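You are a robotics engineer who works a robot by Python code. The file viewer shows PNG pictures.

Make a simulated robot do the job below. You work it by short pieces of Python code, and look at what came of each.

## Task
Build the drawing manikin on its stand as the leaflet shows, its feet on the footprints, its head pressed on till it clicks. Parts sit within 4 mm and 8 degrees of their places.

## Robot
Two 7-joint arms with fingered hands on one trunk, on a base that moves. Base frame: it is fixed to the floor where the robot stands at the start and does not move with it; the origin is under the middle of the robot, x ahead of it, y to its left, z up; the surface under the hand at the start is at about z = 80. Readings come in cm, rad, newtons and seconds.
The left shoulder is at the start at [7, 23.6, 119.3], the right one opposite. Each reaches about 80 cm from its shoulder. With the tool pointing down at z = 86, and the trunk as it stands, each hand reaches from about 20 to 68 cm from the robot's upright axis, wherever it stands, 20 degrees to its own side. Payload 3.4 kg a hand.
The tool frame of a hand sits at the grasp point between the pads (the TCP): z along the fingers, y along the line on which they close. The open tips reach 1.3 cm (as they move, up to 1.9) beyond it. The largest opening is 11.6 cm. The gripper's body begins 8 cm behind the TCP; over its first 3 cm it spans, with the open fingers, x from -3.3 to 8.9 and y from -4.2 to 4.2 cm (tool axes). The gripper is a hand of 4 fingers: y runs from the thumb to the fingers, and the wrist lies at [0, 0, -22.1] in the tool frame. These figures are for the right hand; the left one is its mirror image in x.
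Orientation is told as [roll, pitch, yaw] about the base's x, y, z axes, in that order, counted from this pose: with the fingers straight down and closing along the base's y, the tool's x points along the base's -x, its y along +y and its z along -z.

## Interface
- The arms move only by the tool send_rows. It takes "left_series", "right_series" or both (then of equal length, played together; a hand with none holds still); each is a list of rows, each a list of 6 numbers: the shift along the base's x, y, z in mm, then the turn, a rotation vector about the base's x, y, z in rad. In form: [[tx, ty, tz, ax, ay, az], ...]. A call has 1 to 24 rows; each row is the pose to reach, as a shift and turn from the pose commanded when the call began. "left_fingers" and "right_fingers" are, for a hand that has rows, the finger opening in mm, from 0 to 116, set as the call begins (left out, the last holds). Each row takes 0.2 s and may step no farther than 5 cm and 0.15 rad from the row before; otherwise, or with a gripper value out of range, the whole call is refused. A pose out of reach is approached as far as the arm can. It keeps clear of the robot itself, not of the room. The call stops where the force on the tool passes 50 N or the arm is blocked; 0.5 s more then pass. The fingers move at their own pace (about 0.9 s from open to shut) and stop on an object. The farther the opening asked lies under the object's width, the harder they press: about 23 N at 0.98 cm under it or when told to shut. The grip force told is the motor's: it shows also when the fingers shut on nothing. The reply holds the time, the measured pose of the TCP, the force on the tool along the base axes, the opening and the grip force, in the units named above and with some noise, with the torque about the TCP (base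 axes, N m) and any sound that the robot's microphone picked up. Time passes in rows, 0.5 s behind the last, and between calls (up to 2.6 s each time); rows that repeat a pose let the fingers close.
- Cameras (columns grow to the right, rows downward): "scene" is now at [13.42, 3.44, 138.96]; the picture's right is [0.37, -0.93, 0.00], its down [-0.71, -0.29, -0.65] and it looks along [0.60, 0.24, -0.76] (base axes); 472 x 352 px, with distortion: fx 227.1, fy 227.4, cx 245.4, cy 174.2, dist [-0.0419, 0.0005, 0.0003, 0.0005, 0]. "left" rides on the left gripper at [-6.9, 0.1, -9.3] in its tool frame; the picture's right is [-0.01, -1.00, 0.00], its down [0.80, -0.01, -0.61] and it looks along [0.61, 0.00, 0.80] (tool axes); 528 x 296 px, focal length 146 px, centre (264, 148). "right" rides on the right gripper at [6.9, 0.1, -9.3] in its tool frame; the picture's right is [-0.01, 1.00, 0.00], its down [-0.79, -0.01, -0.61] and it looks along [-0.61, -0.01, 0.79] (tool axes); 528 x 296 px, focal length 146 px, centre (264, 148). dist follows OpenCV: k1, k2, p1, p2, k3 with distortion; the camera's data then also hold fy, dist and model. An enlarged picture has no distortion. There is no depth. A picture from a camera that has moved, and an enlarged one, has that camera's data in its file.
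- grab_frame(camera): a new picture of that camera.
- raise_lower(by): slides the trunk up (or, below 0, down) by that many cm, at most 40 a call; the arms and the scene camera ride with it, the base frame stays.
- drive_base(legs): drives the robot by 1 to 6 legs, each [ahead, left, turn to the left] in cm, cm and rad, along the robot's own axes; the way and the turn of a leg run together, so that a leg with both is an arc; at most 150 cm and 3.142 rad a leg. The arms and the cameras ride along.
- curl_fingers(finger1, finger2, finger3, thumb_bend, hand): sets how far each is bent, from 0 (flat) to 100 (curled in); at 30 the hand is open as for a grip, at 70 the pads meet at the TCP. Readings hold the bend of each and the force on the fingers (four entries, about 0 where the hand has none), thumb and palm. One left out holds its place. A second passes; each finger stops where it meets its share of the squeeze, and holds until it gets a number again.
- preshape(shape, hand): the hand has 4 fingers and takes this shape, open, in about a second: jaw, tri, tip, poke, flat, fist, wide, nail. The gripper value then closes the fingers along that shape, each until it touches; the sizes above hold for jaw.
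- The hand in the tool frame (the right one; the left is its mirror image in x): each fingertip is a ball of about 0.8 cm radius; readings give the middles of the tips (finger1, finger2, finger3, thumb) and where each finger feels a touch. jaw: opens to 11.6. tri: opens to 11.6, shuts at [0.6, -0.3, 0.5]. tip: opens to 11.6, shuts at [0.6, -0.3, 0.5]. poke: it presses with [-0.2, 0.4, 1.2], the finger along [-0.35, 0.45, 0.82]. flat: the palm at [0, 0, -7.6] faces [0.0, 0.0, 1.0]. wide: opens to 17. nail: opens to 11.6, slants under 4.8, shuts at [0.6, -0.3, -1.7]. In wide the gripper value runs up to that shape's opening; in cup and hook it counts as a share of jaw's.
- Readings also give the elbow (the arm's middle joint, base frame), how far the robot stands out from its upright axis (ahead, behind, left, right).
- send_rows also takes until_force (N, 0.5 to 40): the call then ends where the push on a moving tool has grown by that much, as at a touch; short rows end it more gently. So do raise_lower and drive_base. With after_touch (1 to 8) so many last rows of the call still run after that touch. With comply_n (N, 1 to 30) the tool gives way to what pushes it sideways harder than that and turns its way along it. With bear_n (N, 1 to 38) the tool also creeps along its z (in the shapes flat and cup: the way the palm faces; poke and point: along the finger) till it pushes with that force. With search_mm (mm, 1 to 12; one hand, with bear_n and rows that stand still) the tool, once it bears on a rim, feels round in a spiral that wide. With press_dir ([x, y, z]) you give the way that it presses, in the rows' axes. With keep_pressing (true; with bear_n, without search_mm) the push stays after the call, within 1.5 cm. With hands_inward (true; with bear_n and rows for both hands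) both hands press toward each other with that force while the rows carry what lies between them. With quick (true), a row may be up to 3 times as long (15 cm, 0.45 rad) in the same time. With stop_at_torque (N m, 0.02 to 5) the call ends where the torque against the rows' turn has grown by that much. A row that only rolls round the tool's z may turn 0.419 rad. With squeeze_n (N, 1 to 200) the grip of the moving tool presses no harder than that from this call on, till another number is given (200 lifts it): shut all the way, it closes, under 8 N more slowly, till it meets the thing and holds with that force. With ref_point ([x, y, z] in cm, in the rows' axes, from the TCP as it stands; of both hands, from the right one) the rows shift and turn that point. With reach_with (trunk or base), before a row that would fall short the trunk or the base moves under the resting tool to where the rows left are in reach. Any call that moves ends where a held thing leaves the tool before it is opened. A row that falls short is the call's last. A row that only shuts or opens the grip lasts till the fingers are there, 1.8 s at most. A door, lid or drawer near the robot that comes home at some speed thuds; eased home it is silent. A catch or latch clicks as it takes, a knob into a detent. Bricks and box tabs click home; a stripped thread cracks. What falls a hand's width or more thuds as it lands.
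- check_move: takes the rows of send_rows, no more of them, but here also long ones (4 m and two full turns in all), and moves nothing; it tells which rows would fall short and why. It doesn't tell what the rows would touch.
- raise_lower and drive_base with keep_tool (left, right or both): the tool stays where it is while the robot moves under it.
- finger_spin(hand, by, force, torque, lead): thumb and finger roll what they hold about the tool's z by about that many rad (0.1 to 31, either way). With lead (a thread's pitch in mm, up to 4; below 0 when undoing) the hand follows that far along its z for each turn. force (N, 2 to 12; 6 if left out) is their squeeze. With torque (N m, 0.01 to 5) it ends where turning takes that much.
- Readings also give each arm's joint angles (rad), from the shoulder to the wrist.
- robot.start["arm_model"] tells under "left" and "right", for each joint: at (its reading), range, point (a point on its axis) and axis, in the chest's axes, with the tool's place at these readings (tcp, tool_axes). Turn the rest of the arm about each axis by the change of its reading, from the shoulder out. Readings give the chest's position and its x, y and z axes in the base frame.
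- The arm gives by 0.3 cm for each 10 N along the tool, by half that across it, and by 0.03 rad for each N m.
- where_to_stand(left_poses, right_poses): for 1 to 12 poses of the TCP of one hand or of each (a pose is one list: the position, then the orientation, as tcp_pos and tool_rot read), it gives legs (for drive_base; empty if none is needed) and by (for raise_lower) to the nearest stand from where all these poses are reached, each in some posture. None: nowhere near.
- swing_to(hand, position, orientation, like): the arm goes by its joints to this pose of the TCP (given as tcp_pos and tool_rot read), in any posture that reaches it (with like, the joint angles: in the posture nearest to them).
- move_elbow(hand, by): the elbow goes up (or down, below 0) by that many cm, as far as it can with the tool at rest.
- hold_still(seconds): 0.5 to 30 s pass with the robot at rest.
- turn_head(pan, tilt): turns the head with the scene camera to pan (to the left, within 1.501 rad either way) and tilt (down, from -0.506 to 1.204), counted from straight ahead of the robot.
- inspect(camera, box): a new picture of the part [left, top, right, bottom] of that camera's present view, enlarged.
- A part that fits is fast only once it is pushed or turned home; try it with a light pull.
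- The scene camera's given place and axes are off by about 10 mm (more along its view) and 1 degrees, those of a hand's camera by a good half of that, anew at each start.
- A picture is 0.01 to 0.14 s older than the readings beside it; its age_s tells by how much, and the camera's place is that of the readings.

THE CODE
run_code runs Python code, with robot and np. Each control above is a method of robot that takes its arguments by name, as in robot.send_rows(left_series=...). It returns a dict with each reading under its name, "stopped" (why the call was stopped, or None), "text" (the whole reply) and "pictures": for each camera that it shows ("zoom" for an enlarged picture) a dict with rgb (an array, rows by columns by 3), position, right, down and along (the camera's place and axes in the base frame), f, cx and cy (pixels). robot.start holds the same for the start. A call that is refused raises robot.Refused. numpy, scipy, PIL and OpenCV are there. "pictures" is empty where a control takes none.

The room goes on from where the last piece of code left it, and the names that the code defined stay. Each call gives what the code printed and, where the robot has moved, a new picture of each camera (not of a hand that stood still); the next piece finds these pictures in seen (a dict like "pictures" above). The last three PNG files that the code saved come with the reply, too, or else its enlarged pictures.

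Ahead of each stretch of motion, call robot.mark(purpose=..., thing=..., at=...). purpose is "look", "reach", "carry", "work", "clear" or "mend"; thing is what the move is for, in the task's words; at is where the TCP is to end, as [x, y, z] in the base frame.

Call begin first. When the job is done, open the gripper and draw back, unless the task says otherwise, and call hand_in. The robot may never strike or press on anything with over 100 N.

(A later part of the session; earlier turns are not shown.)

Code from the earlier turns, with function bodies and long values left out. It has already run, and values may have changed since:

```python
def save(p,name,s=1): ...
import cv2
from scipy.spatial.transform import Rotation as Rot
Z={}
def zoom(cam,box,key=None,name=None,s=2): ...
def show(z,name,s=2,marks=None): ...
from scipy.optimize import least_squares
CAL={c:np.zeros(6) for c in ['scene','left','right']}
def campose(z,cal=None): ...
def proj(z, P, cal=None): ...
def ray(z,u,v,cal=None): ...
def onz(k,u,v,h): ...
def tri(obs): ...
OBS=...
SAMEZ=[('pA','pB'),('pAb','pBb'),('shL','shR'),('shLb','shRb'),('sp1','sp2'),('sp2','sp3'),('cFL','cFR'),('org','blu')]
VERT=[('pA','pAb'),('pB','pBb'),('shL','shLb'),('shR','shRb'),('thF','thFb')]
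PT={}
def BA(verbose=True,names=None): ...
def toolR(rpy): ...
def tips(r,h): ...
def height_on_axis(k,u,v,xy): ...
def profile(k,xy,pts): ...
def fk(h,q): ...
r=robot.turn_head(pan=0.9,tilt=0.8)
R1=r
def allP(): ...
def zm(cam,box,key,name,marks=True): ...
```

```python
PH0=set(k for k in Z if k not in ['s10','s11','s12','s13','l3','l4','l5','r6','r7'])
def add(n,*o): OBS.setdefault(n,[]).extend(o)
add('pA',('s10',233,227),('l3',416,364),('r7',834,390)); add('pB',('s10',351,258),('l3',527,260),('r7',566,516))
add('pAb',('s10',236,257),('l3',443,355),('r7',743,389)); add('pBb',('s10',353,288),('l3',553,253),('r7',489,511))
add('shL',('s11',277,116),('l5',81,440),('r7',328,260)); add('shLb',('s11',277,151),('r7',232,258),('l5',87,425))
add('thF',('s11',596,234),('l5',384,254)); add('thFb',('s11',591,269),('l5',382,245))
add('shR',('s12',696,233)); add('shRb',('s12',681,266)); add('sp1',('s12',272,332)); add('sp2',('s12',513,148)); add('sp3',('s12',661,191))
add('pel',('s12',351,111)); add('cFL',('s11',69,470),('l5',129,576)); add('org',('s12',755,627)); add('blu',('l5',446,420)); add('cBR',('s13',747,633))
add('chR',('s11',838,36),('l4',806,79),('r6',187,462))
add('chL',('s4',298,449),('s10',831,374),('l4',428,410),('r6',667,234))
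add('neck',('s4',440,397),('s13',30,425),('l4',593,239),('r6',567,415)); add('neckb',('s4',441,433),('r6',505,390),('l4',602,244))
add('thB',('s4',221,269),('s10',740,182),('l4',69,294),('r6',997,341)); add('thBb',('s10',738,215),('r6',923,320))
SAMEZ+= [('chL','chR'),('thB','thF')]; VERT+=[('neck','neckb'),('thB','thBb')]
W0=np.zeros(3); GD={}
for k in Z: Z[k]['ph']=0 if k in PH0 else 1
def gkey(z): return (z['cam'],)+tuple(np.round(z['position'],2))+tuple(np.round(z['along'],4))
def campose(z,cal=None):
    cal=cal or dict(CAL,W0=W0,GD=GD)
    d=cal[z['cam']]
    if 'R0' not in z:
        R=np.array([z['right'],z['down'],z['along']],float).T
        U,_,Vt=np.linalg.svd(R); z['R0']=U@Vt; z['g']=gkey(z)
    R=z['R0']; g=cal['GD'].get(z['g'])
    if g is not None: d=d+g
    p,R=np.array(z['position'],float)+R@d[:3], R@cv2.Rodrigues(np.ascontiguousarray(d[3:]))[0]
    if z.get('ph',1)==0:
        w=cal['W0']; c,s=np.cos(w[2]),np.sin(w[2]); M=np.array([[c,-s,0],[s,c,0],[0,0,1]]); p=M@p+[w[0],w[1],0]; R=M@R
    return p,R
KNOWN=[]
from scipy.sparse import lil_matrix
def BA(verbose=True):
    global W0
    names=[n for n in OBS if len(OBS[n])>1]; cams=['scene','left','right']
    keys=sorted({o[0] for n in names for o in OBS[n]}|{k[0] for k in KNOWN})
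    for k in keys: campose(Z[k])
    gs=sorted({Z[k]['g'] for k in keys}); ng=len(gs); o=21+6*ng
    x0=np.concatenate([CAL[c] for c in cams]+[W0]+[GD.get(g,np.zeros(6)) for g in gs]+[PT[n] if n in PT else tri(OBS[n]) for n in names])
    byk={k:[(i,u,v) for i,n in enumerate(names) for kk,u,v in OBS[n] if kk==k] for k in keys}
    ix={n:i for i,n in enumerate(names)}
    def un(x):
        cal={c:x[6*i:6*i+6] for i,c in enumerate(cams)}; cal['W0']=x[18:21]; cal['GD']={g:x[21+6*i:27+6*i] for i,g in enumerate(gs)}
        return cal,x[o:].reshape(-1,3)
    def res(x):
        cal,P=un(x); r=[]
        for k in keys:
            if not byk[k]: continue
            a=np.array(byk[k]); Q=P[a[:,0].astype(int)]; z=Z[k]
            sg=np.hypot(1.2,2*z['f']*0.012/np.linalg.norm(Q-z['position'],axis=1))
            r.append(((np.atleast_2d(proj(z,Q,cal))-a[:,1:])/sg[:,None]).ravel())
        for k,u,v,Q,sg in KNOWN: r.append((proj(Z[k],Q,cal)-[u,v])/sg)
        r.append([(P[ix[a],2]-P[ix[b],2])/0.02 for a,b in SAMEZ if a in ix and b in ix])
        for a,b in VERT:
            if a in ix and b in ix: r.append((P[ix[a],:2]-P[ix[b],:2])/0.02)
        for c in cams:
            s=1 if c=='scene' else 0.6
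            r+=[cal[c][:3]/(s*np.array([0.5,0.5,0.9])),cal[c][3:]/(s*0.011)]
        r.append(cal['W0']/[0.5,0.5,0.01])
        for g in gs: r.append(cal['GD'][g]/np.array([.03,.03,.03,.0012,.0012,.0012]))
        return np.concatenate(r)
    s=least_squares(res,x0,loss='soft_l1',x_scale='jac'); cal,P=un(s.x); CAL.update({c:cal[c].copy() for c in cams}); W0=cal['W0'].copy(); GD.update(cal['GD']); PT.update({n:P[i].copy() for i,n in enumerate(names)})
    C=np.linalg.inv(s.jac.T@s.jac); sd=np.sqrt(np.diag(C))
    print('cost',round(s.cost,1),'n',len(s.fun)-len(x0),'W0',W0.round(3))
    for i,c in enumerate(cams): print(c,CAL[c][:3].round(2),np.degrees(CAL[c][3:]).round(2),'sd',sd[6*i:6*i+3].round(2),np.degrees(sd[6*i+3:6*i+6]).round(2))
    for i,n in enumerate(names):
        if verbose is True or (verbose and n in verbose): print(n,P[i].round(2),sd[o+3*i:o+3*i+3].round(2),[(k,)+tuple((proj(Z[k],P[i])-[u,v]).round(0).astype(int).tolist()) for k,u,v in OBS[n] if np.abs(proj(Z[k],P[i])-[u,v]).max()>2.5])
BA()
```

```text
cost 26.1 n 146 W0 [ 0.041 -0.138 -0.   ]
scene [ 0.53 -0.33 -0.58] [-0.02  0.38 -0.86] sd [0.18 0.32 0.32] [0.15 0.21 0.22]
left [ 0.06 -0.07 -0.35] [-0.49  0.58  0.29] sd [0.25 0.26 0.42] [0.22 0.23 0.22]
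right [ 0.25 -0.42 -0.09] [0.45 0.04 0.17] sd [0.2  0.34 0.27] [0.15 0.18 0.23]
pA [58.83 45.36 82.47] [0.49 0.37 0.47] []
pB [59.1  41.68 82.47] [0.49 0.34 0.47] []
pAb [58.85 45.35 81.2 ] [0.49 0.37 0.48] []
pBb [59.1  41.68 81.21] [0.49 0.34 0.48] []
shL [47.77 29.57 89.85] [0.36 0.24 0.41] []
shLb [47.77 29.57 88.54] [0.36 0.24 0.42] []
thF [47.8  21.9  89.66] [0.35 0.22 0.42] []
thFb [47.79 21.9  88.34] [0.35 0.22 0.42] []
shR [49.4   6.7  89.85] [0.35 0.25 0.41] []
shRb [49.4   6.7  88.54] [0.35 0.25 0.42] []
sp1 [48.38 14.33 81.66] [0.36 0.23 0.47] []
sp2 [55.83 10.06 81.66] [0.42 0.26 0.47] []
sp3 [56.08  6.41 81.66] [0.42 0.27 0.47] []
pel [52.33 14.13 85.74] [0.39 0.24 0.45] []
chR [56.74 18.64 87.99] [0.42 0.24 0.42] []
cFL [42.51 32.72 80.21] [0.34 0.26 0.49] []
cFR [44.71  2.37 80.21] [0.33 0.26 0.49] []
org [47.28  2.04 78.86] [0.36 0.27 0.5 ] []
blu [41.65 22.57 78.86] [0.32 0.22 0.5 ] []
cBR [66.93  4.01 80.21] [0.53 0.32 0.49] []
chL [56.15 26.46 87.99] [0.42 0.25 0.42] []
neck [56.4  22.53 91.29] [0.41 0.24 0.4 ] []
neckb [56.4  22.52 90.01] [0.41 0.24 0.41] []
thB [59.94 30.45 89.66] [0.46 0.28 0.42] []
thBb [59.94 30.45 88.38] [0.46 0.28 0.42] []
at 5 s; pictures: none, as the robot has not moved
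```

```python
from scipy.interpolate import CubicSpline
ST={'r':R1}
def cur(h='left'):
    r=ST['r']; return np.array(r[h+'_tcp_pos'],float),toolR(r[h+'_tool_rot'])
def Ry(yaw,roll=0,pitch=0): return toolR([roll,pitch,yaw])
def mkrows(wps,Rend=None,vmax=4.0,wmax=0.14,nmin=2,rot_span=(0,1),corner=2.5,n=None):
    p0,R0=cur(); P=[p0]+[np.array(w,float) for w in wps]
    # polyline with rounded corners
    pts=[P[0]]
    for i in range(1,len(P)-1):
        a,b,c=P[i-1],P[i],P[i+1]; la,lc=np.linalg.norm(b-a),np.linalg.norm(c-b)
        cr=corner[i-1] if hasattr(corner,'__len__') else corner
        s=b+(a-b)/la*min(cr,la*.49); e=b+(c-b)/lc*min(cr,lc*.49)
        pts+=[(1-t)**2*s+2*t*(1-t)*b+t*t*e for t in np.linspace(0,1,12)]
    pts.append(P[-1]); pts=np.array(pts)
    L=np.r_[0,np.cumsum(np.linalg.norm(np.diff(pts,axis=0),axis=1)+1e-9)]
    rv=np.zeros(3) if Rend is None else Rot.from_matrix(Rend@R0.T).as_rotvec()
    def gen(n):
        t=np.arange(1,n+1)/n; a=0.25
        s=np.where(t<a,t*t/(2*a*(1-a)),np.where(t>1-a,1-(1-t)**2/(2*a*(1-a)),(t-a/2)/(1-a)))
        Q=np.stack([np.interp(s*L[-1],L,pts[:,j]) for j in range(3)],1)
        u=np.clip((s-rot_span[0])/(rot_span[1]-rot_span[0]),0,1)
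        return np.hstack([(Q-p0)*10,u[:,None]*rv])
    for m in ([n] if n else range(nmin,25)):
        rows=gen(m); d=np.diff(np.vstack([np.zeros(6),rows]),axis=0)
        if np.linalg.norm(d[:,:3],axis=1).max()<=vmax*10 and np.linalg.norm(d[:,3:],axis=1).max()<=wmax: break
    return rows.round(4).tolist()
def brief(r,h='left'):
    print('t',r['t'],'stop:',r['stopped'],'| pos',r[h+'_tcp_pos'],'rot',r[h+'_tool_rot'],'F',r[h+'_ft_force'],'T',r[h+'_torque'],'gap',r[h+'_finger_gap'],'grip',r[h+'_gripper_force'])
    print('  tips',r[h+'_fingertips'],'ff',r[h+'_finger forces'],'q',r[h+'_joint angles'],'elbow',r[h+'_elbow'])
    known=('t:','left_','right_','trunk travel','robot x','stands out','chest ','head pan')
    for l in r['text'].split('\n'):
        if not l.startswith(known) or 'touch' in l or 'mean' in l: print('  >',l)
def send(rows,**k):
    r=robot.send_rows(left_series=rows,**k); ST['r']=r; brief(r); return r
YAW=np.pi/2+np.radians(4.15)
RY=Ry(YAW); print(RY.round(3))
tgt=np.r_[PT['shL'][:2],96.5]+1.9*RY[:,0]
rows=mkrows([tgt],RY,wmax=0.148); print(len(rows),tgt)
print(robot.check_move(left_series=rows)['text'])
```

```text
[[ 0.072 -0.997  0.   ]
 [-0.997 -0.072  0.   ]
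 [ 0.     0.    -1.   ]]
20 [47.90869596 27.67223768 96.5       ]
every row is in reach
left fingertips at the last pose, as now bent (base frame): [[41.1, 29.1, 96.1], [41.4, 25.3, 96.1], [54.5, 26.3, 96.0], [54.2, 30.1, 96.0]]
at 5 s; pictures: scene
```

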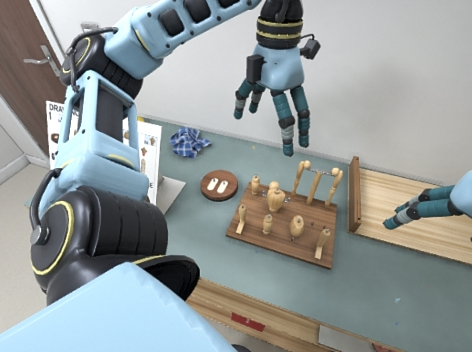

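```python
robot.mark(purpose='reach',thing='shin',at=[47.9,27.7,87.0])
r=send(rows,left_fingers=44)
```

```text
t 9.6 stop: None | pos [47.76, 27.61, 96.62] rot [0.004, -0.003, 1.642] F [-0.9, 0.2, -0.4] T [0.02, 0.02, -0.02] gap 4.4 grip 0.0
  tips [[-1.97, 2.99, 0.34], [1.9, 3.0, 0.45], [1.92, -3.04, 0.5], [-1.99, -2.91, 0.4]] ff [0.0, 0.0, 0.0, 0.0, 0.0, 0.0] q [1.759, 1.581, -1.775, 2.253, -1.583, 1.564, 1.239] elbow [33.26, 54.24, 118.97]
  > left joints allow a turn about the tool's z of: [4.189, -1.745]
at 10 s; pictures: scene, left
```

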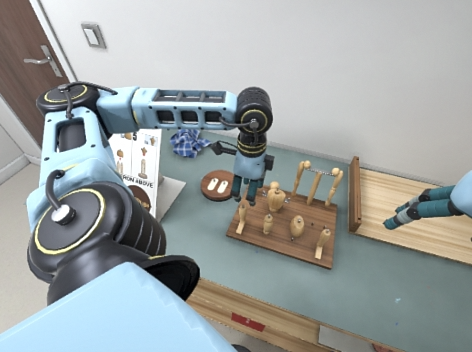

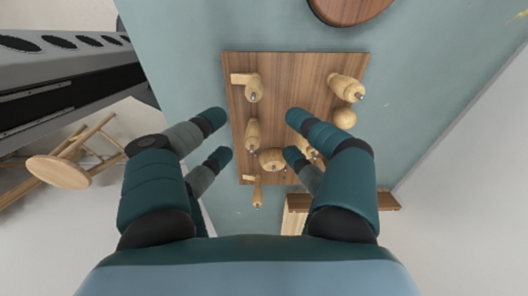

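```python
zm('left',[212,45,324,108],'l6','a.png',False)
zm('left',[305,45,405,135],'l7','b.png',False)
zm('left',[215,135,335,212],'l8','c.png',False)
```

```text
l6 {'shL': (486, 468), 'shLb': (485, 434), 'cFL': (167, 45)}
l7 {'chL': (313, 481), 'thB': (633, 328), 'thBb': (592, 306)}
l8 {'thF': (409, 101), 'thFb': (410, 60), 'shR': (434, 553), 'shRb': (434, 510), 'sp1': (418, 140), 'sp2': (647, 259), 'sp3': (633, 336), 'pel': (567, 255), 'chR': (804, 195), 'cFR': (294, 364), 'org': (367, 344), 'cBR': (912, 363), 'neck': (894, 157), 'neckb': (872, 113)}
at 10 s; pictures: a.png, b.png, c.png
```

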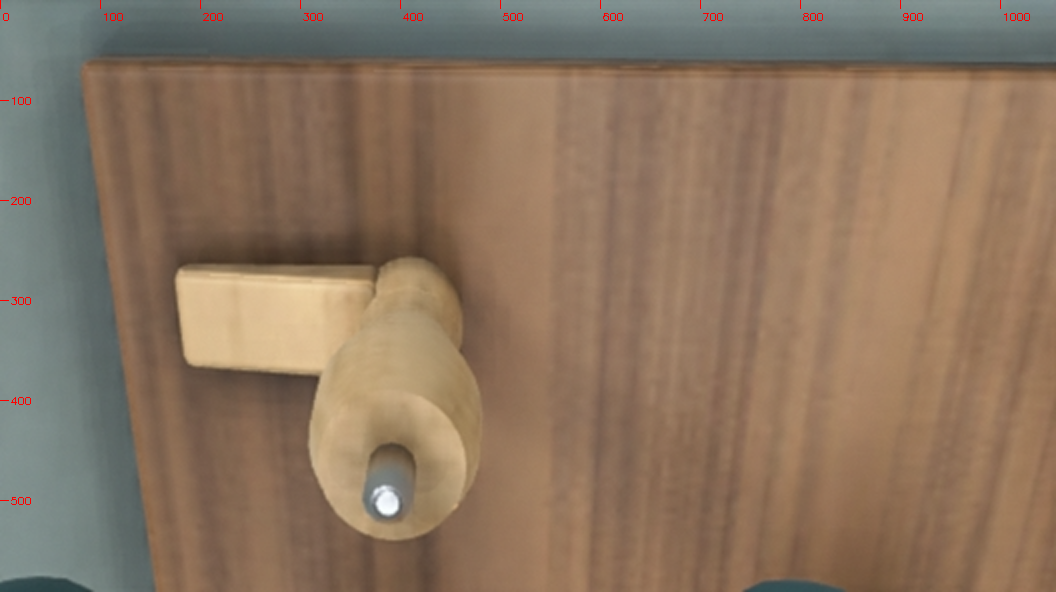

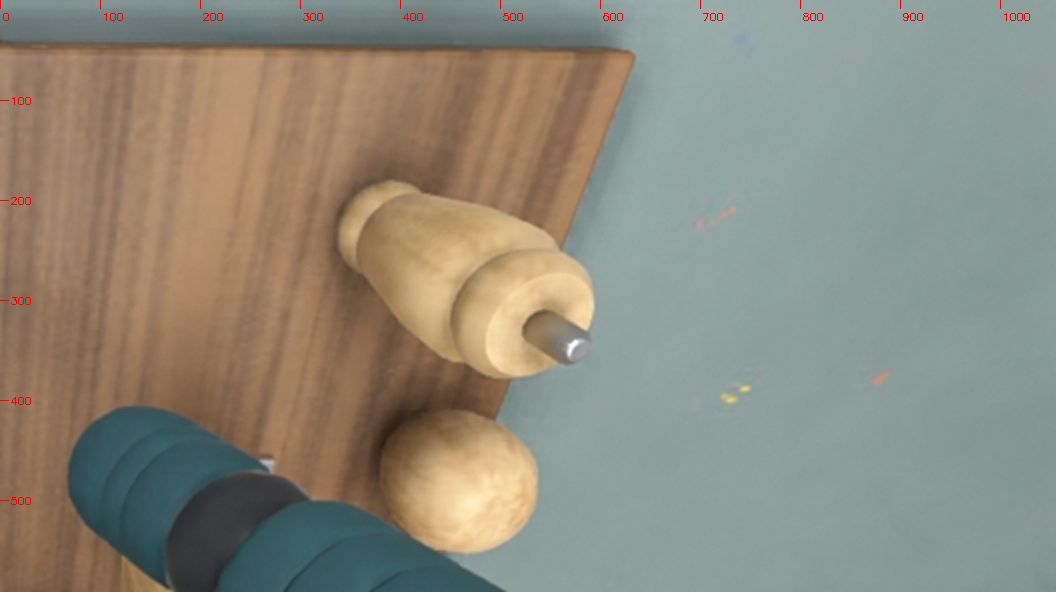

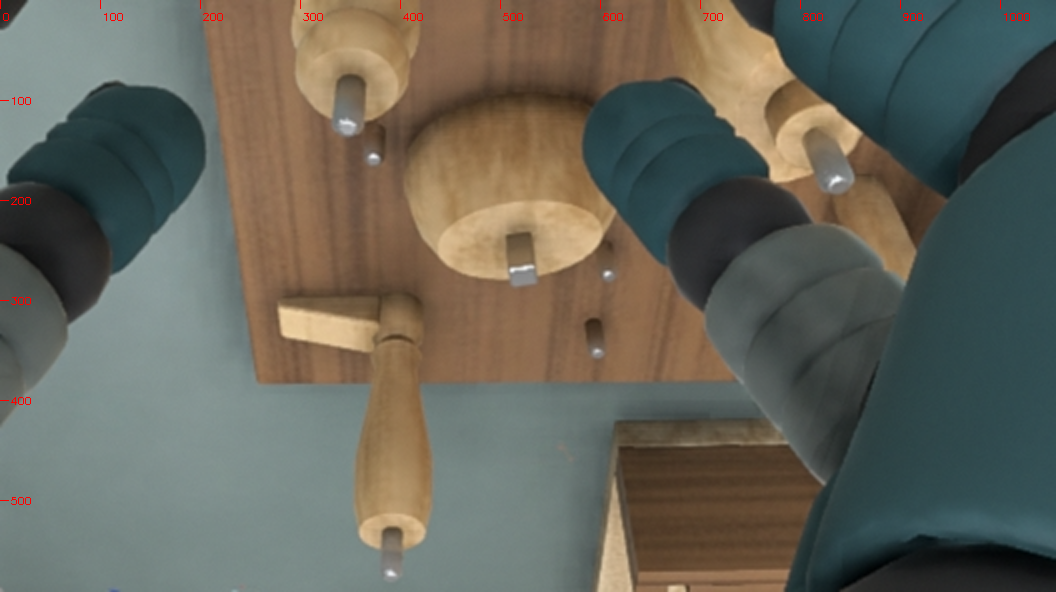

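```python
add('shL',('l6',386,502)); add('shLb',('l6',393,464)); add('cFL',('l6',82,68))
add('thB',('l7',578,349)); add('thBb',('l7',540,327)); add('cBL',('l7',635,57),('s10',662,256)); SAMEZ.append(('cBL','cFL'))
add('thF',('l8',347,126)); add('sp1',('l8',373,159)); add('sp2',('l8',609,275)); add('sp3',('l8',597,353)); add('pel',('l8',523,279)); add('shR',('l8',392,576)); add('cFR',('l8',256,383)); add('neck',('l8',838,184))
BA()
R2=ST['r']
TL=tips(R2,'left')
z=zoom('left',[150,90,350,202],'l9'); show(z,'a.png',marks=proj(z,TL)/2-0.5); print(proj(z,TL))
z=zoom('scene',[205,165,283,223],'s14'); show(z,'b.png',marks=proj(z,np.vstack([TL,allP()]))/2-0.5); print(proj(z,TL))
```

```text
cost 37.7 n 174 W0 [ 0.039 -0.008 -0.001]
scene [ 0.45 -0.24 -0.12] [-0.07  0.58 -0.84] sd [0.15 0.25 0.27] [0.11 0.17 0.19]
left [ 0.48  0.12 -0.01] [-0.66  0.78  0.51] sd [0.06 0.2  0.27] [0.09 0.17 0.18]
right [ 0.37 -0.59 -0.33] [ 0.5  -0.05  0.2 ] sd [0.1  0.24 0.26] [0.11 0.15 0.19]
pA [57.94 44.35 83.52] [0.1  0.09 0.35] []
pB [58.2  40.77 83.51] [0.09 0.08 0.35] []
pAb [57.96 44.34 82.28] [0.1  0.09 0.35] []
pBb [58.2  40.77 82.29] [0.09 0.08 0.35] []
shL [47.19 29.06 90.64] [0.04 0.04 0.34] []
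shLb [47.19 29.07 89.36] [0.04 0.04 0.34] []
thF [47.21 21.59 90.44] [0.05 0.04 0.34] []
thFb [47.2  21.59 89.16] [0.05 0.04 0.34] []
shR [48.76  6.75 90.64] [0.09 0.07 0.34] []
shRb [48.76  6.74 89.36] [0.09 0.07 0.34] []
sp1 [47.73 14.17 82.7 ] [0.07 0.06 0.35] []
sp2 [55.    9.99 82.7 ] [0.09 0.07 0.35] []
sp3 [55.24  6.42 82.7 ] [0.1  0.08 0.35] []
pel [51.58 13.97 86.71] [0.08 0.06 0.35] []
chR [55.94 18.38 88.82] [0.06 0.06 0.34] []
cFL [42.03 32.07 81.35] [0.05 0.05 0.35] []
cFR [44.12  2.5  81.35] [0.11 0.08 0.35] []
org [46.64  2.18 79.99] [0.11 0.09 0.36] []
blu [41.18 22.21 79.99] [0.06 0.06 0.36] []
cBR [65.76  4.05 81.36] [0.14 0.11 0.35] []
chL [55.36 26.01 88.82] [0.05 0.06 0.34] []
neck [55.62 22.2  92.03] [0.05 0.06 0.34] []
neckb [55.62 22.18 90.78] [0.05 0.06 0.34] []
thB [59.07 29.9  90.44] [0.06 0.07 0.34] []
thBb [59.07 29.89 89.22] [0.06 0.07 0.34] []
cBL [63.68 33.6  81.35] [0.09 0.09 0.35] []
[[343.14131401 148.09609728]
 [388.8869052  351.82742078]
 [739.31518256 349.02929196]
 [763.81583823 144.80335216]]
[[402.51716239 398.97686959]
 [585.60084355 455.88102058]
 [672.92953756 243.06508952]
 [497.37732067 197.13868178]]
at 10 s; pictures: a.png, b.png
```

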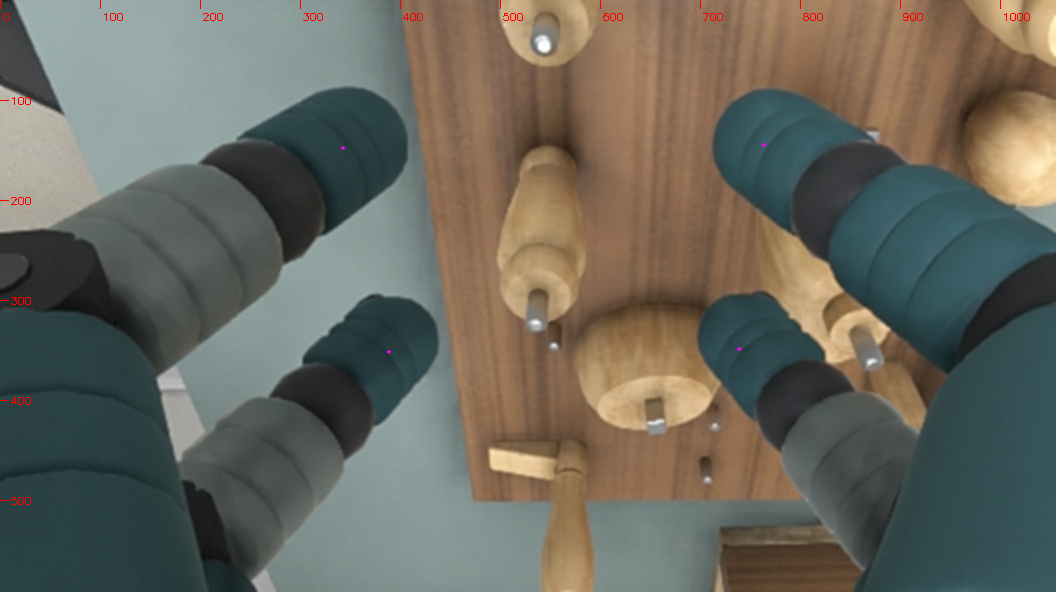

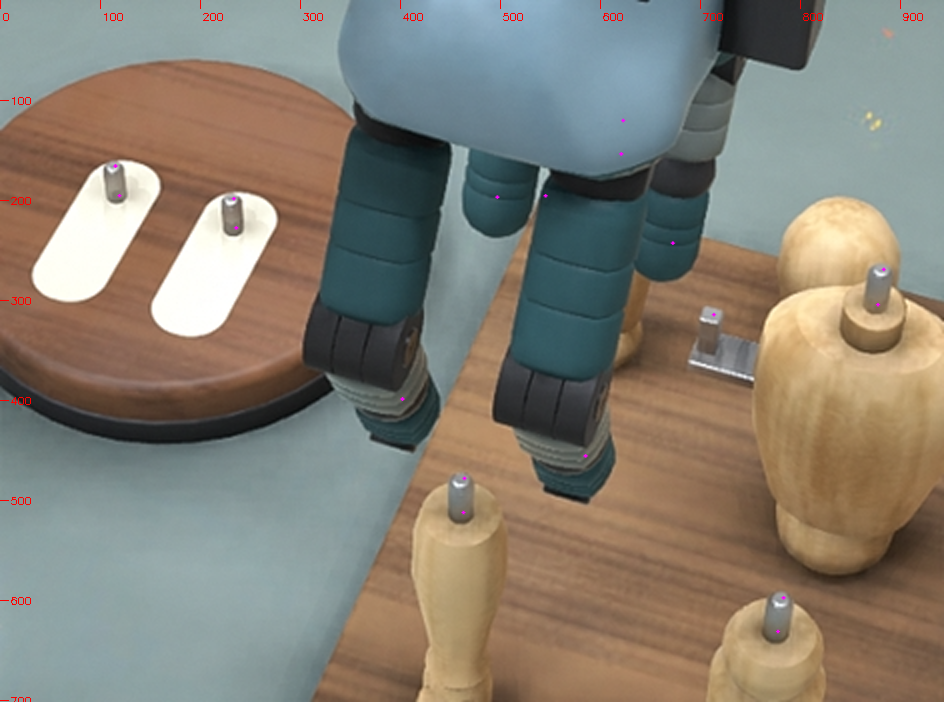

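```python
KNOWN+=[('l9',352,144,TL[0],5),('l9',392,344,TL[1],5),('l9',745,341,TL[2],5),('l9',769,145,TL[3],5),('s14',498,202,TL[3],4),('s14',665,248,TL[2],4)]
BA(['pA','pB','pAb','shL','shLb','shR','org','cFL','thF','thB'])
g=np.r_[PT['shL'][:2],PT['shLb'][2]-2.0+0.4]+1.97*RY[:,0]; print(g)
robot.mark(purpose='reach',thing='shin',at=g.round(1).tolist())
r=send(mkrows([g+[0,0,5],g],RY,vmax=2.5,rot_span=(0,0.5)))
def view(key='v',box=(190,60,350,150),extra=None,sbox=None):
    r=ST['r']; T=tips(r,'left'); M=T if extra is None else np.vstack([T,extra])
    z=zoom('left',box,key+'l'); show(z,'a.png',marks=proj(z,M)/2-0.5)
    if sbox is None:
        c=proj(dict(robot.grab_frame(camera='scene')['pictures']['scene'],cam='scene'),np.array(r['left_tcp_pos'])-[0,0,4])/2; sbox=[c[0]-39,c[1]-29,c[0]+39,c[1]+29]
    z=zoom('scene',sbox,key+'s'); show(z,'b.png',marks=proj(z,M)/2-0.5)
view('g1',extra=[PT['shL'],PT['shLb']])
```

```text
cost 40.7 n 186 W0 [ 0.024 -0.018 -0.001]
scene [ 0.45 -0.35 -0.25] [-0.08  0.59 -0.9 ] sd [0.14 0.13 0.16] [0.11 0.15 0.17]
left [ 0.44  0.21 -0.13] [-0.7   0.87  0.48] sd [0.06 0.06 0.09] [0.09 0.15 0.17]
right [ 0.37 -0.48 -0.46] [ 0.51 -0.03  0.14] sd [0.1  0.12 0.11] [0.11 0.14 0.18]
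pA [57.88 44.34 83.68] [0.08 0.08 0.11] []
pB [58.13 40.77 83.68] [0.07 0.08 0.11] []
pAb [57.89 44.33 82.45] [0.08 0.08 0.11] []
shL [47.15 29.06 90.8 ] [0.03 0.04 0.09] []
shLb [47.15 29.07 89.52] [0.03 0.04 0.09] []
thF [47.19 21.59 90.6 ] [0.04 0.04 0.09] []
shR [48.75  6.75 90.8 ] [0.08 0.06 0.09] []
cFL [41.99 32.06 81.51] [0.04 0.05 0.11] []
org [46.63  2.18 80.16] [0.11 0.08 0.12] []
thB [59.03 29.92 90.6 ] [0.05 0.06 0.09] []
[47.29334238 27.09666506 87.9186505 ]
t 11.0 stop: None | pos [47.35, 27.14, 87.9] rot [-0.003, -0.001, 1.648] F [0.1, 0.4, -0.6] T [-0.01, 0.0, -0.04] gap 4.42 grip 0.0
  tips [[-1.97, 2.99, 0.34], [1.9, 3.0, 0.45], [1.92, -3.04, 0.5], [-1.99, -2.91, 0.4]] ff [0.0, 0.0, 0.0, 0.1, 0.0, 0.0] q [1.567, 1.527, -1.892, 2.218, -1.777, 1.312, 1.295] elbow [33.98, 53.51, 118.4]
  > left joints allow a turn about the tool's z of: [4.189, -1.571]
at 11 s; pictures: scene, left, a.png, b.png
```

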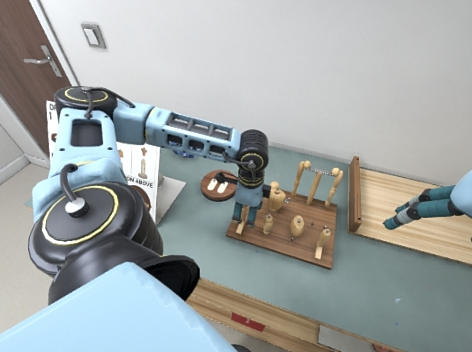

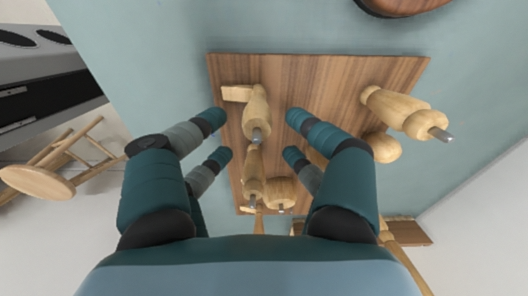

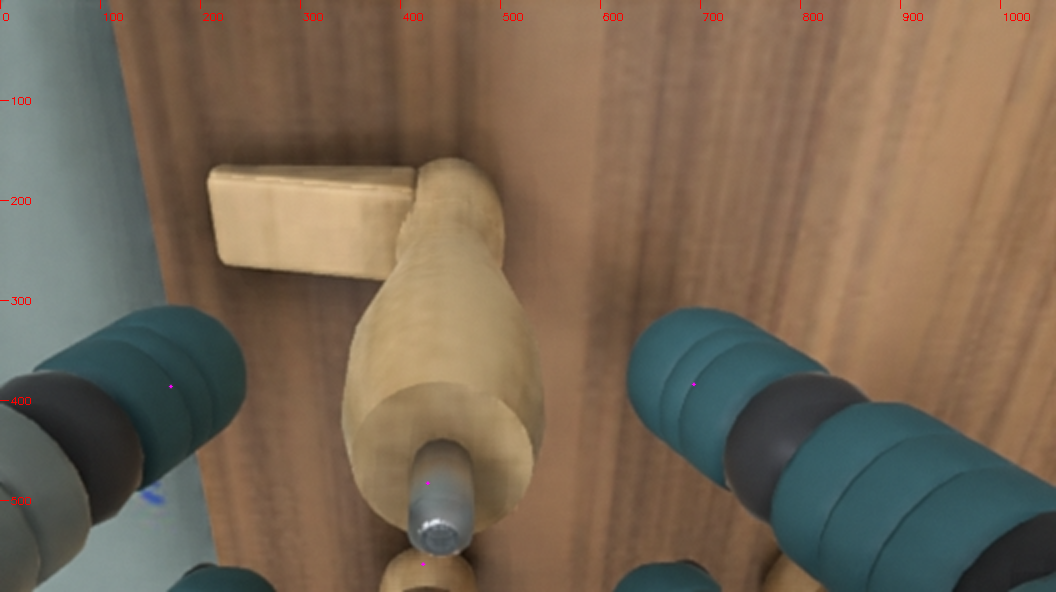

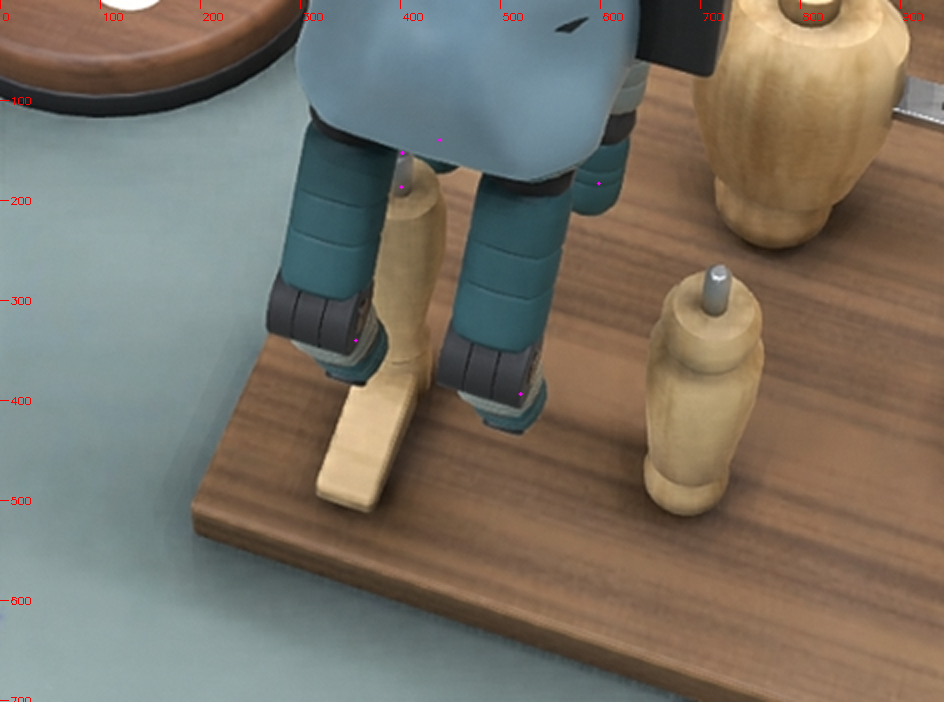

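```python
zm('left',[372,45,472,160],'l10','a.png',False)
zm('left',[220,165,308,215],'l11','b.png',False)
zm('left',[190,35,278,85],'l12','c.png',False)
```

```text
l10 {'thB': (686, 510), 'thBb': (588, 455), 'cBL': (580, 74)}
l11 {'thF': (369, 542), 'thFb': (377, 392), 'sp1': (420, 286), 'sp2': (876, 468), 'sp3': (845, 585), 'pel': (727, 585), 'org': (336, 547)}
l12 {'cFL': (160, 240)}
at 11 s; pictures: a.png, b.png, c.png
```

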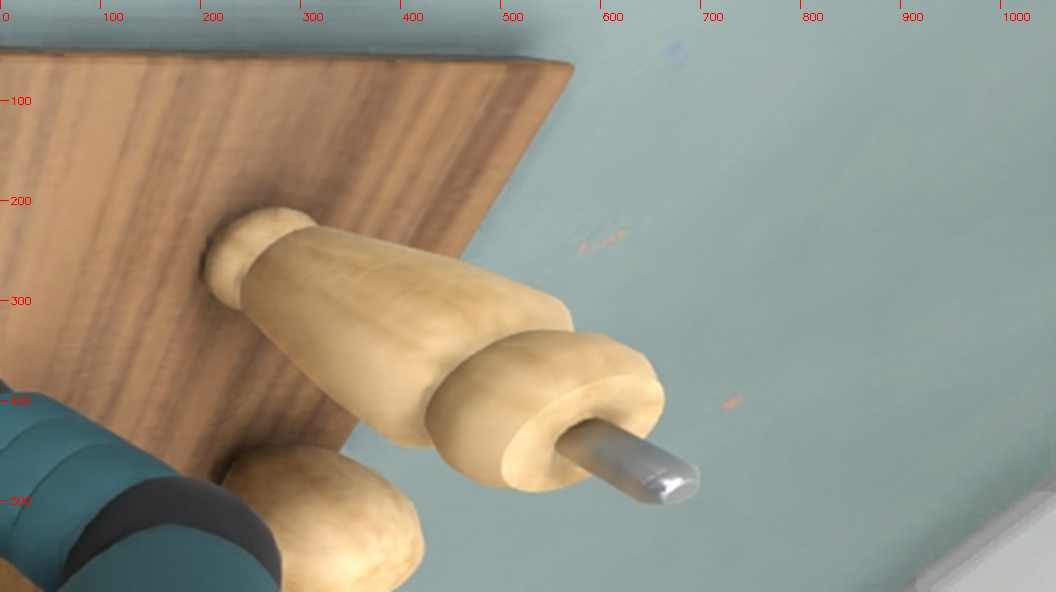

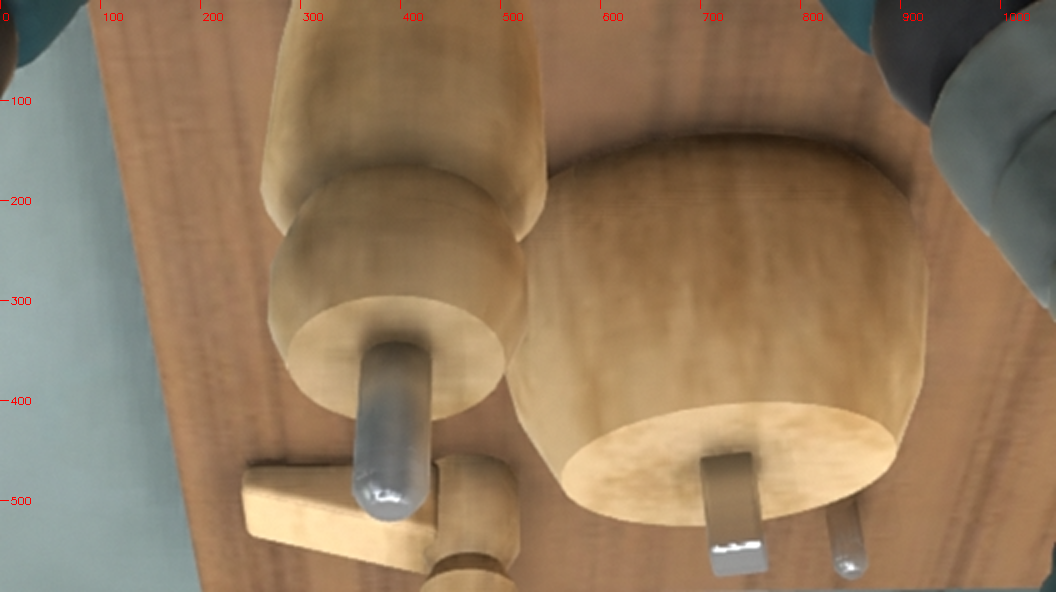

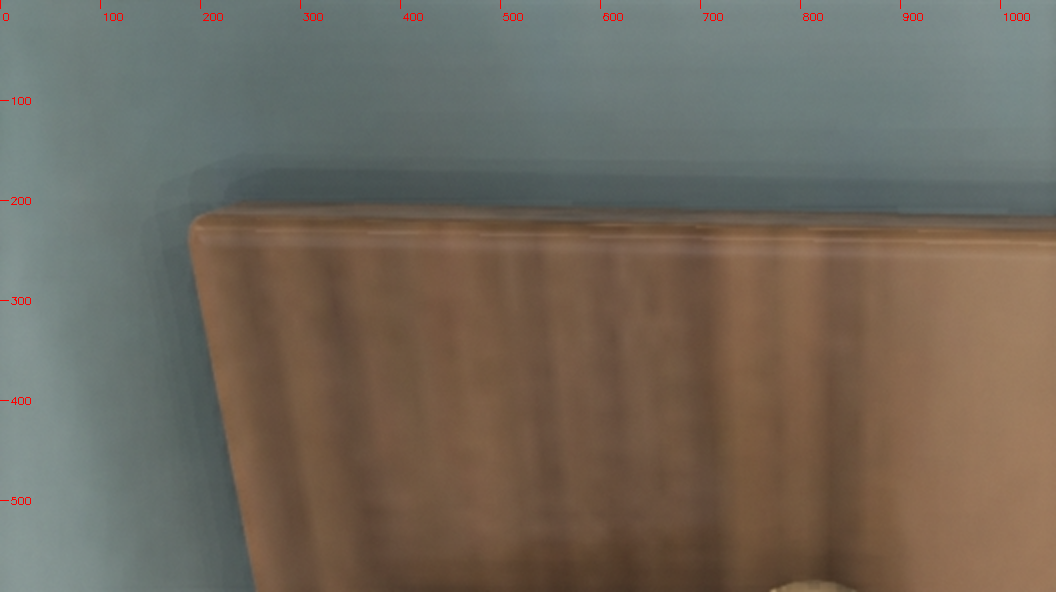

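```python
add('shL',('g1l',440,538)); add('shLb',('g1l',442,459)); add('thB',('l10',682,489)); add('thBb',('l10',584,438)); add('cBL',('l10',574,66))
add('thF',('l11',390,507),('g1s',719,270)); add('thFb',('l11',396,358)); add('pel',('l11',739,563)); add('sp3',('l11',850,570)); add('cFL',('l12',188,228),('g1s',191,512))
BA()
for g_,v in GD.items(): print(g_[:4],v[:3].round(2),(v[3:]*1000).round(1))
def intool(P,r=None):
    r=r or ST['r']; return (np.array(P)-r['left_tcp_pos'])@toolR(r['left_tool_rot'])
print(intool(PT['shLb']))
```

```text
cost 57.3 n 210 W0 [-0.029 -0.027 -0.   ]
scene [ 0.46 -0.34 -0.62] [-0.04  0.59 -0.98] sd [0.14 0.12 0.14] [0.1  0.14 0.16]
left [ 0.38  0.37 -0.31] [-0.59  0.96  0.46] sd [0.06 0.06 0.09] [0.07 0.15 0.16]
right [ 0.2  -0.38 -0.61] [ 0.44 -0.02  0.06] sd [0.09 0.11 0.11] [0.1  0.14 0.17]
pA [57.96 44.49 83.56] [0.08 0.08 0.1 ] []
pB [58.23 40.9  83.56] [0.07 0.07 0.1 ] []
pAb [57.97 44.48 82.32] [0.08 0.08 0.11] []
pBb [58.23 40.9  82.33] [0.07 0.07 0.11] []
shL [47.16 29.1  90.75] [0.04 0.04 0.08] [('l6', 3, -1)]
shLb [47.16 29.11 89.44] [0.04 0.04 0.09] []
thF [47.21 21.57 90.56] [0.04 0.04 0.08] []
thFb [47.21 21.57 89.25] [0.04 0.04 0.09] []
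shR [48.82  6.63 90.74] [0.08 0.06 0.09] []
shRb [48.82  6.62 89.44] [0.08 0.06 0.09] []
sp1 [47.77 14.09 82.75] [0.06 0.05 0.1 ] []
sp2 [55.11  9.9  82.74] [0.08 0.06 0.1 ] []
sp3 [55.34  6.31 82.75] [0.09 0.07 0.1 ] []
pel [51.65 13.91 86.78] [0.06 0.05 0.09] []
chR [56.01 18.37 88.92] [0.05 0.05 0.09] []
cFL [41.97 32.11 81.35] [0.04 0.04 0.1 ] [('g1s', 1, -3)]
cFR [44.17  2.32 81.35] [0.09 0.07 0.1 ] []
org [46.71  2.01 80.01] [0.1  0.07 0.12] []
blu [41.14 22.16 80.01] [0.05 0.05 0.12] []
cBR [66.01  3.94 81.35] [0.12 0.09 0.1 ] []
chL [55.41 26.05 88.92] [0.04 0.05 0.09] []
neck [55.68 22.21 92.16] [0.04 0.05 0.08] []
neckb [55.68 22.19 90.89] [0.04 0.05 0.09] []
thB [59.13 29.99 90.55] [0.05 0.06 0.08] []
thBb [59.14 29.97 89.32] [0.05 0.06 0.09] []
cBL [63.8  33.73 81.34] [0.08 0.07 0.1 ] []
('left', np.float64(43.08), np.float64(31.13), np.float64(126.69)) [0.01 0.   0.01] [-0.6 -0.3  0.9]
('left', np.float64(52.89), np.float64(20.99), np.float64(126.62)) [ 0.    0.01 -0.02] [-0.3  0.  -0.8]
('right', np.float64(30.77), np.float64(-1.54), np.float64(121.6)) [-0.01  0.   -0.01] [0.4 0.6 0.6]
('right', np.float64(34.28), np.float64(0.74), np.float64(121.66)) [ 0.01 -0.    0.01] [-0.2 -0.7 -0.5]
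('scene', np.float64(13.42), np.float64(3.44), np.float64(138.96)) [-0.   -0.01 -0.  ] [ 0.2 -0.3 -0.8]
('scene', np.float64(13.49), np.float64(15.33), np.float64(139.57)) [ 0.    0.01 -0.  ] [-0.3 -0.   0.2]
('left', np.float64(47.24), np.float64(34.5), np.float64(106.13)) [ 0.02 -0.17  0.08] [ 0.1  0.7 -0.4]
('scene', np.float64(13.47), np.float64(15.36), np.float64(139.57)) [ 0.  0. -0.] [-0.1  0.2 -0. ]
('left', np.float64(46.7), np.float64(34.15), np.float64(97.18)) [-0.08  0.03 -0.03] [ 0.6 -0.2  0.6]
('scene', np.float64(13.48), np.float64(15.36), np.float64(139.57)) [0.   0.   0.01] [0.3 0.3 0.3]
[-1.97788812  0.03009604 -1.54291053]
at 11 s; pictures: none, as the robot has not moved
```

```python
r=send([[0,0,0,0,0,0]]*2,left_fingers=8,squeeze_n=15)
view('g2',extra=[PT['shL'],PT['shLb']])
```

```text
t 12.6 stop: None | pos [47.37, 27.15, 87.92] rot [-0.005, -0.001, 1.648] F [0.0, 0.0, 0.1] T [0.0, -0.02, -0.01] gap 1.61 grip 6.7
  tips [[-1.84, 1.7, 0.42], [1.93, 0.85, 0.21], [1.89, -0.65, 0.1], [-1.93, -1.69, 0.52]] ff [5.7, 0.1, 0.0, 0.0, 5.9, 0.1] q [1.567, 1.529, -1.892, 2.22, -1.778, 1.311, 1.295] elbow [33.98, 53.51, 118.4]
  > left_mean force: [-0.05, 0.04, -0.18]
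  > left_touch: [[-1.81, 1.12, 0.49], -, -, [-1.67, -1.14, 0.5]]
  > right_mean force: [-0.19, 0.13, -0.16]
  > left joints allow a turn about the tool's z of: [4.189, -1.571]
at 13 s; pictures: scene, left, a.png, b.png
```

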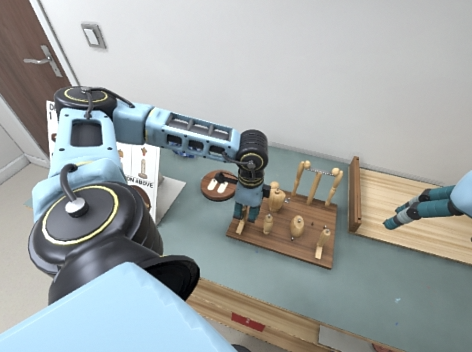

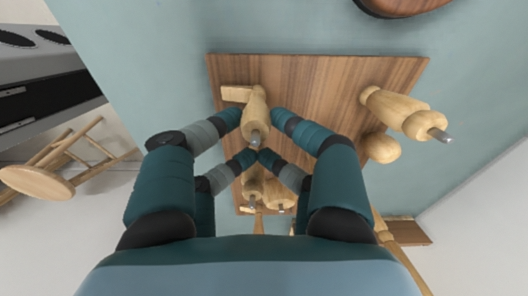

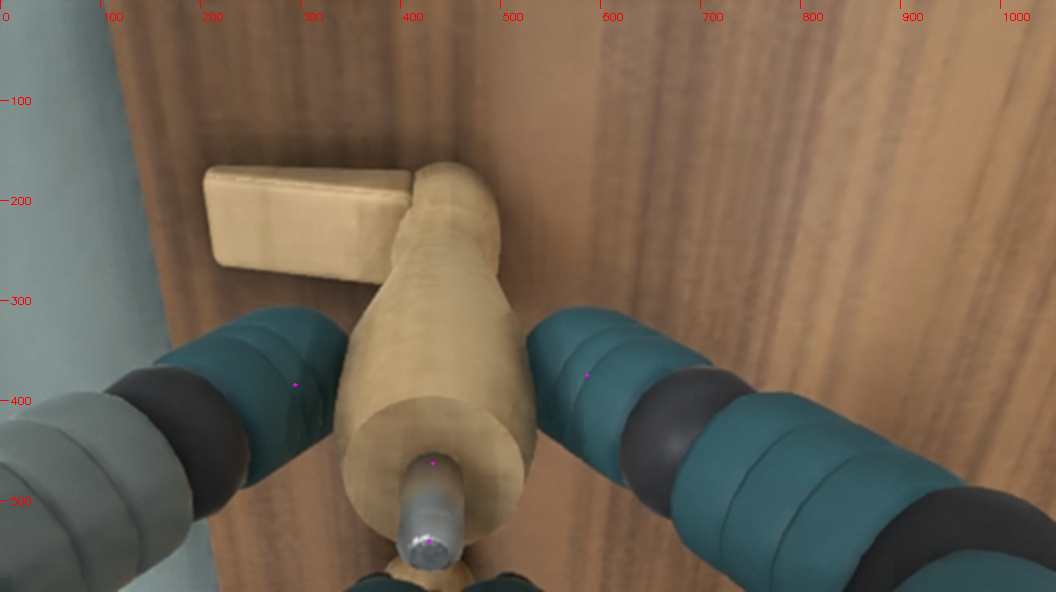

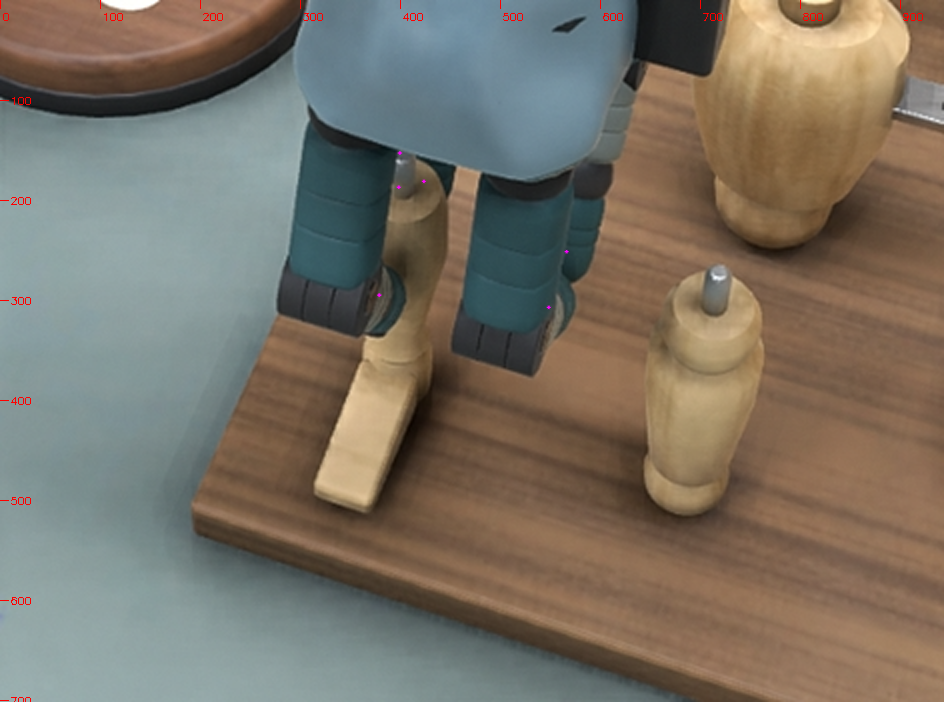

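```python
Rg=ST['r']; pg,Rgm=cur()
zr=PT['cFL'][2]
d=np.r_[(PT['pA']-PT['shL'])[:2],PT['pA'][2]-zr+0.8]
hov=pg+d; print(hov)
robot.mark(purpose='carry',thing='shin',at=(hov-[0,0,2.0]).round(1).tolist())
rows=mkrows([pg+[0,0,4.6],hov+[0,0,1.6],hov],Ry(YAW+0.02),vmax=2.2,corner=[2.3,1.5],rot_span=(0.3,0.8)); print(len(rows))
r=send(rows)
view('h1',extra=[PT['pA'],PT['pB'],PT['pAb'],PT['pBb']],box=(200,55,320,145))
```

```text
[58.1635252  42.54813666 90.93864045]
15
t 16.1 stop: None | pos [58.2, 42.55, 90.97] rot [0.007, -0.001, 1.659] F [-0.6, -0.3, 0.7] T [0.0, 0.0, 0.01] gap 1.62 grip 6.8
  tips [[-1.84, 1.7, 0.42], [1.87, 0.74, 0.23], [1.89, -0.65, 0.1], [-1.81, -1.57, 0.44]] ff [6.1, 0.1, 0.0, 0.0, 6.1, 0.1] q [1.546, 1.665, -1.733, 1.714, -1.593, 1.391, 0.635] elbow [31.02, 55.35, 118.85]
  > left_touch: [[-1.73, 1.07, 0.55], -, -, [-1.67, -1.09, 0.4]]
  > left joints allow a turn about the tool's z of: [3.491, -2.269]
at 16 s; pictures: scene, left, a.png, b.png
```

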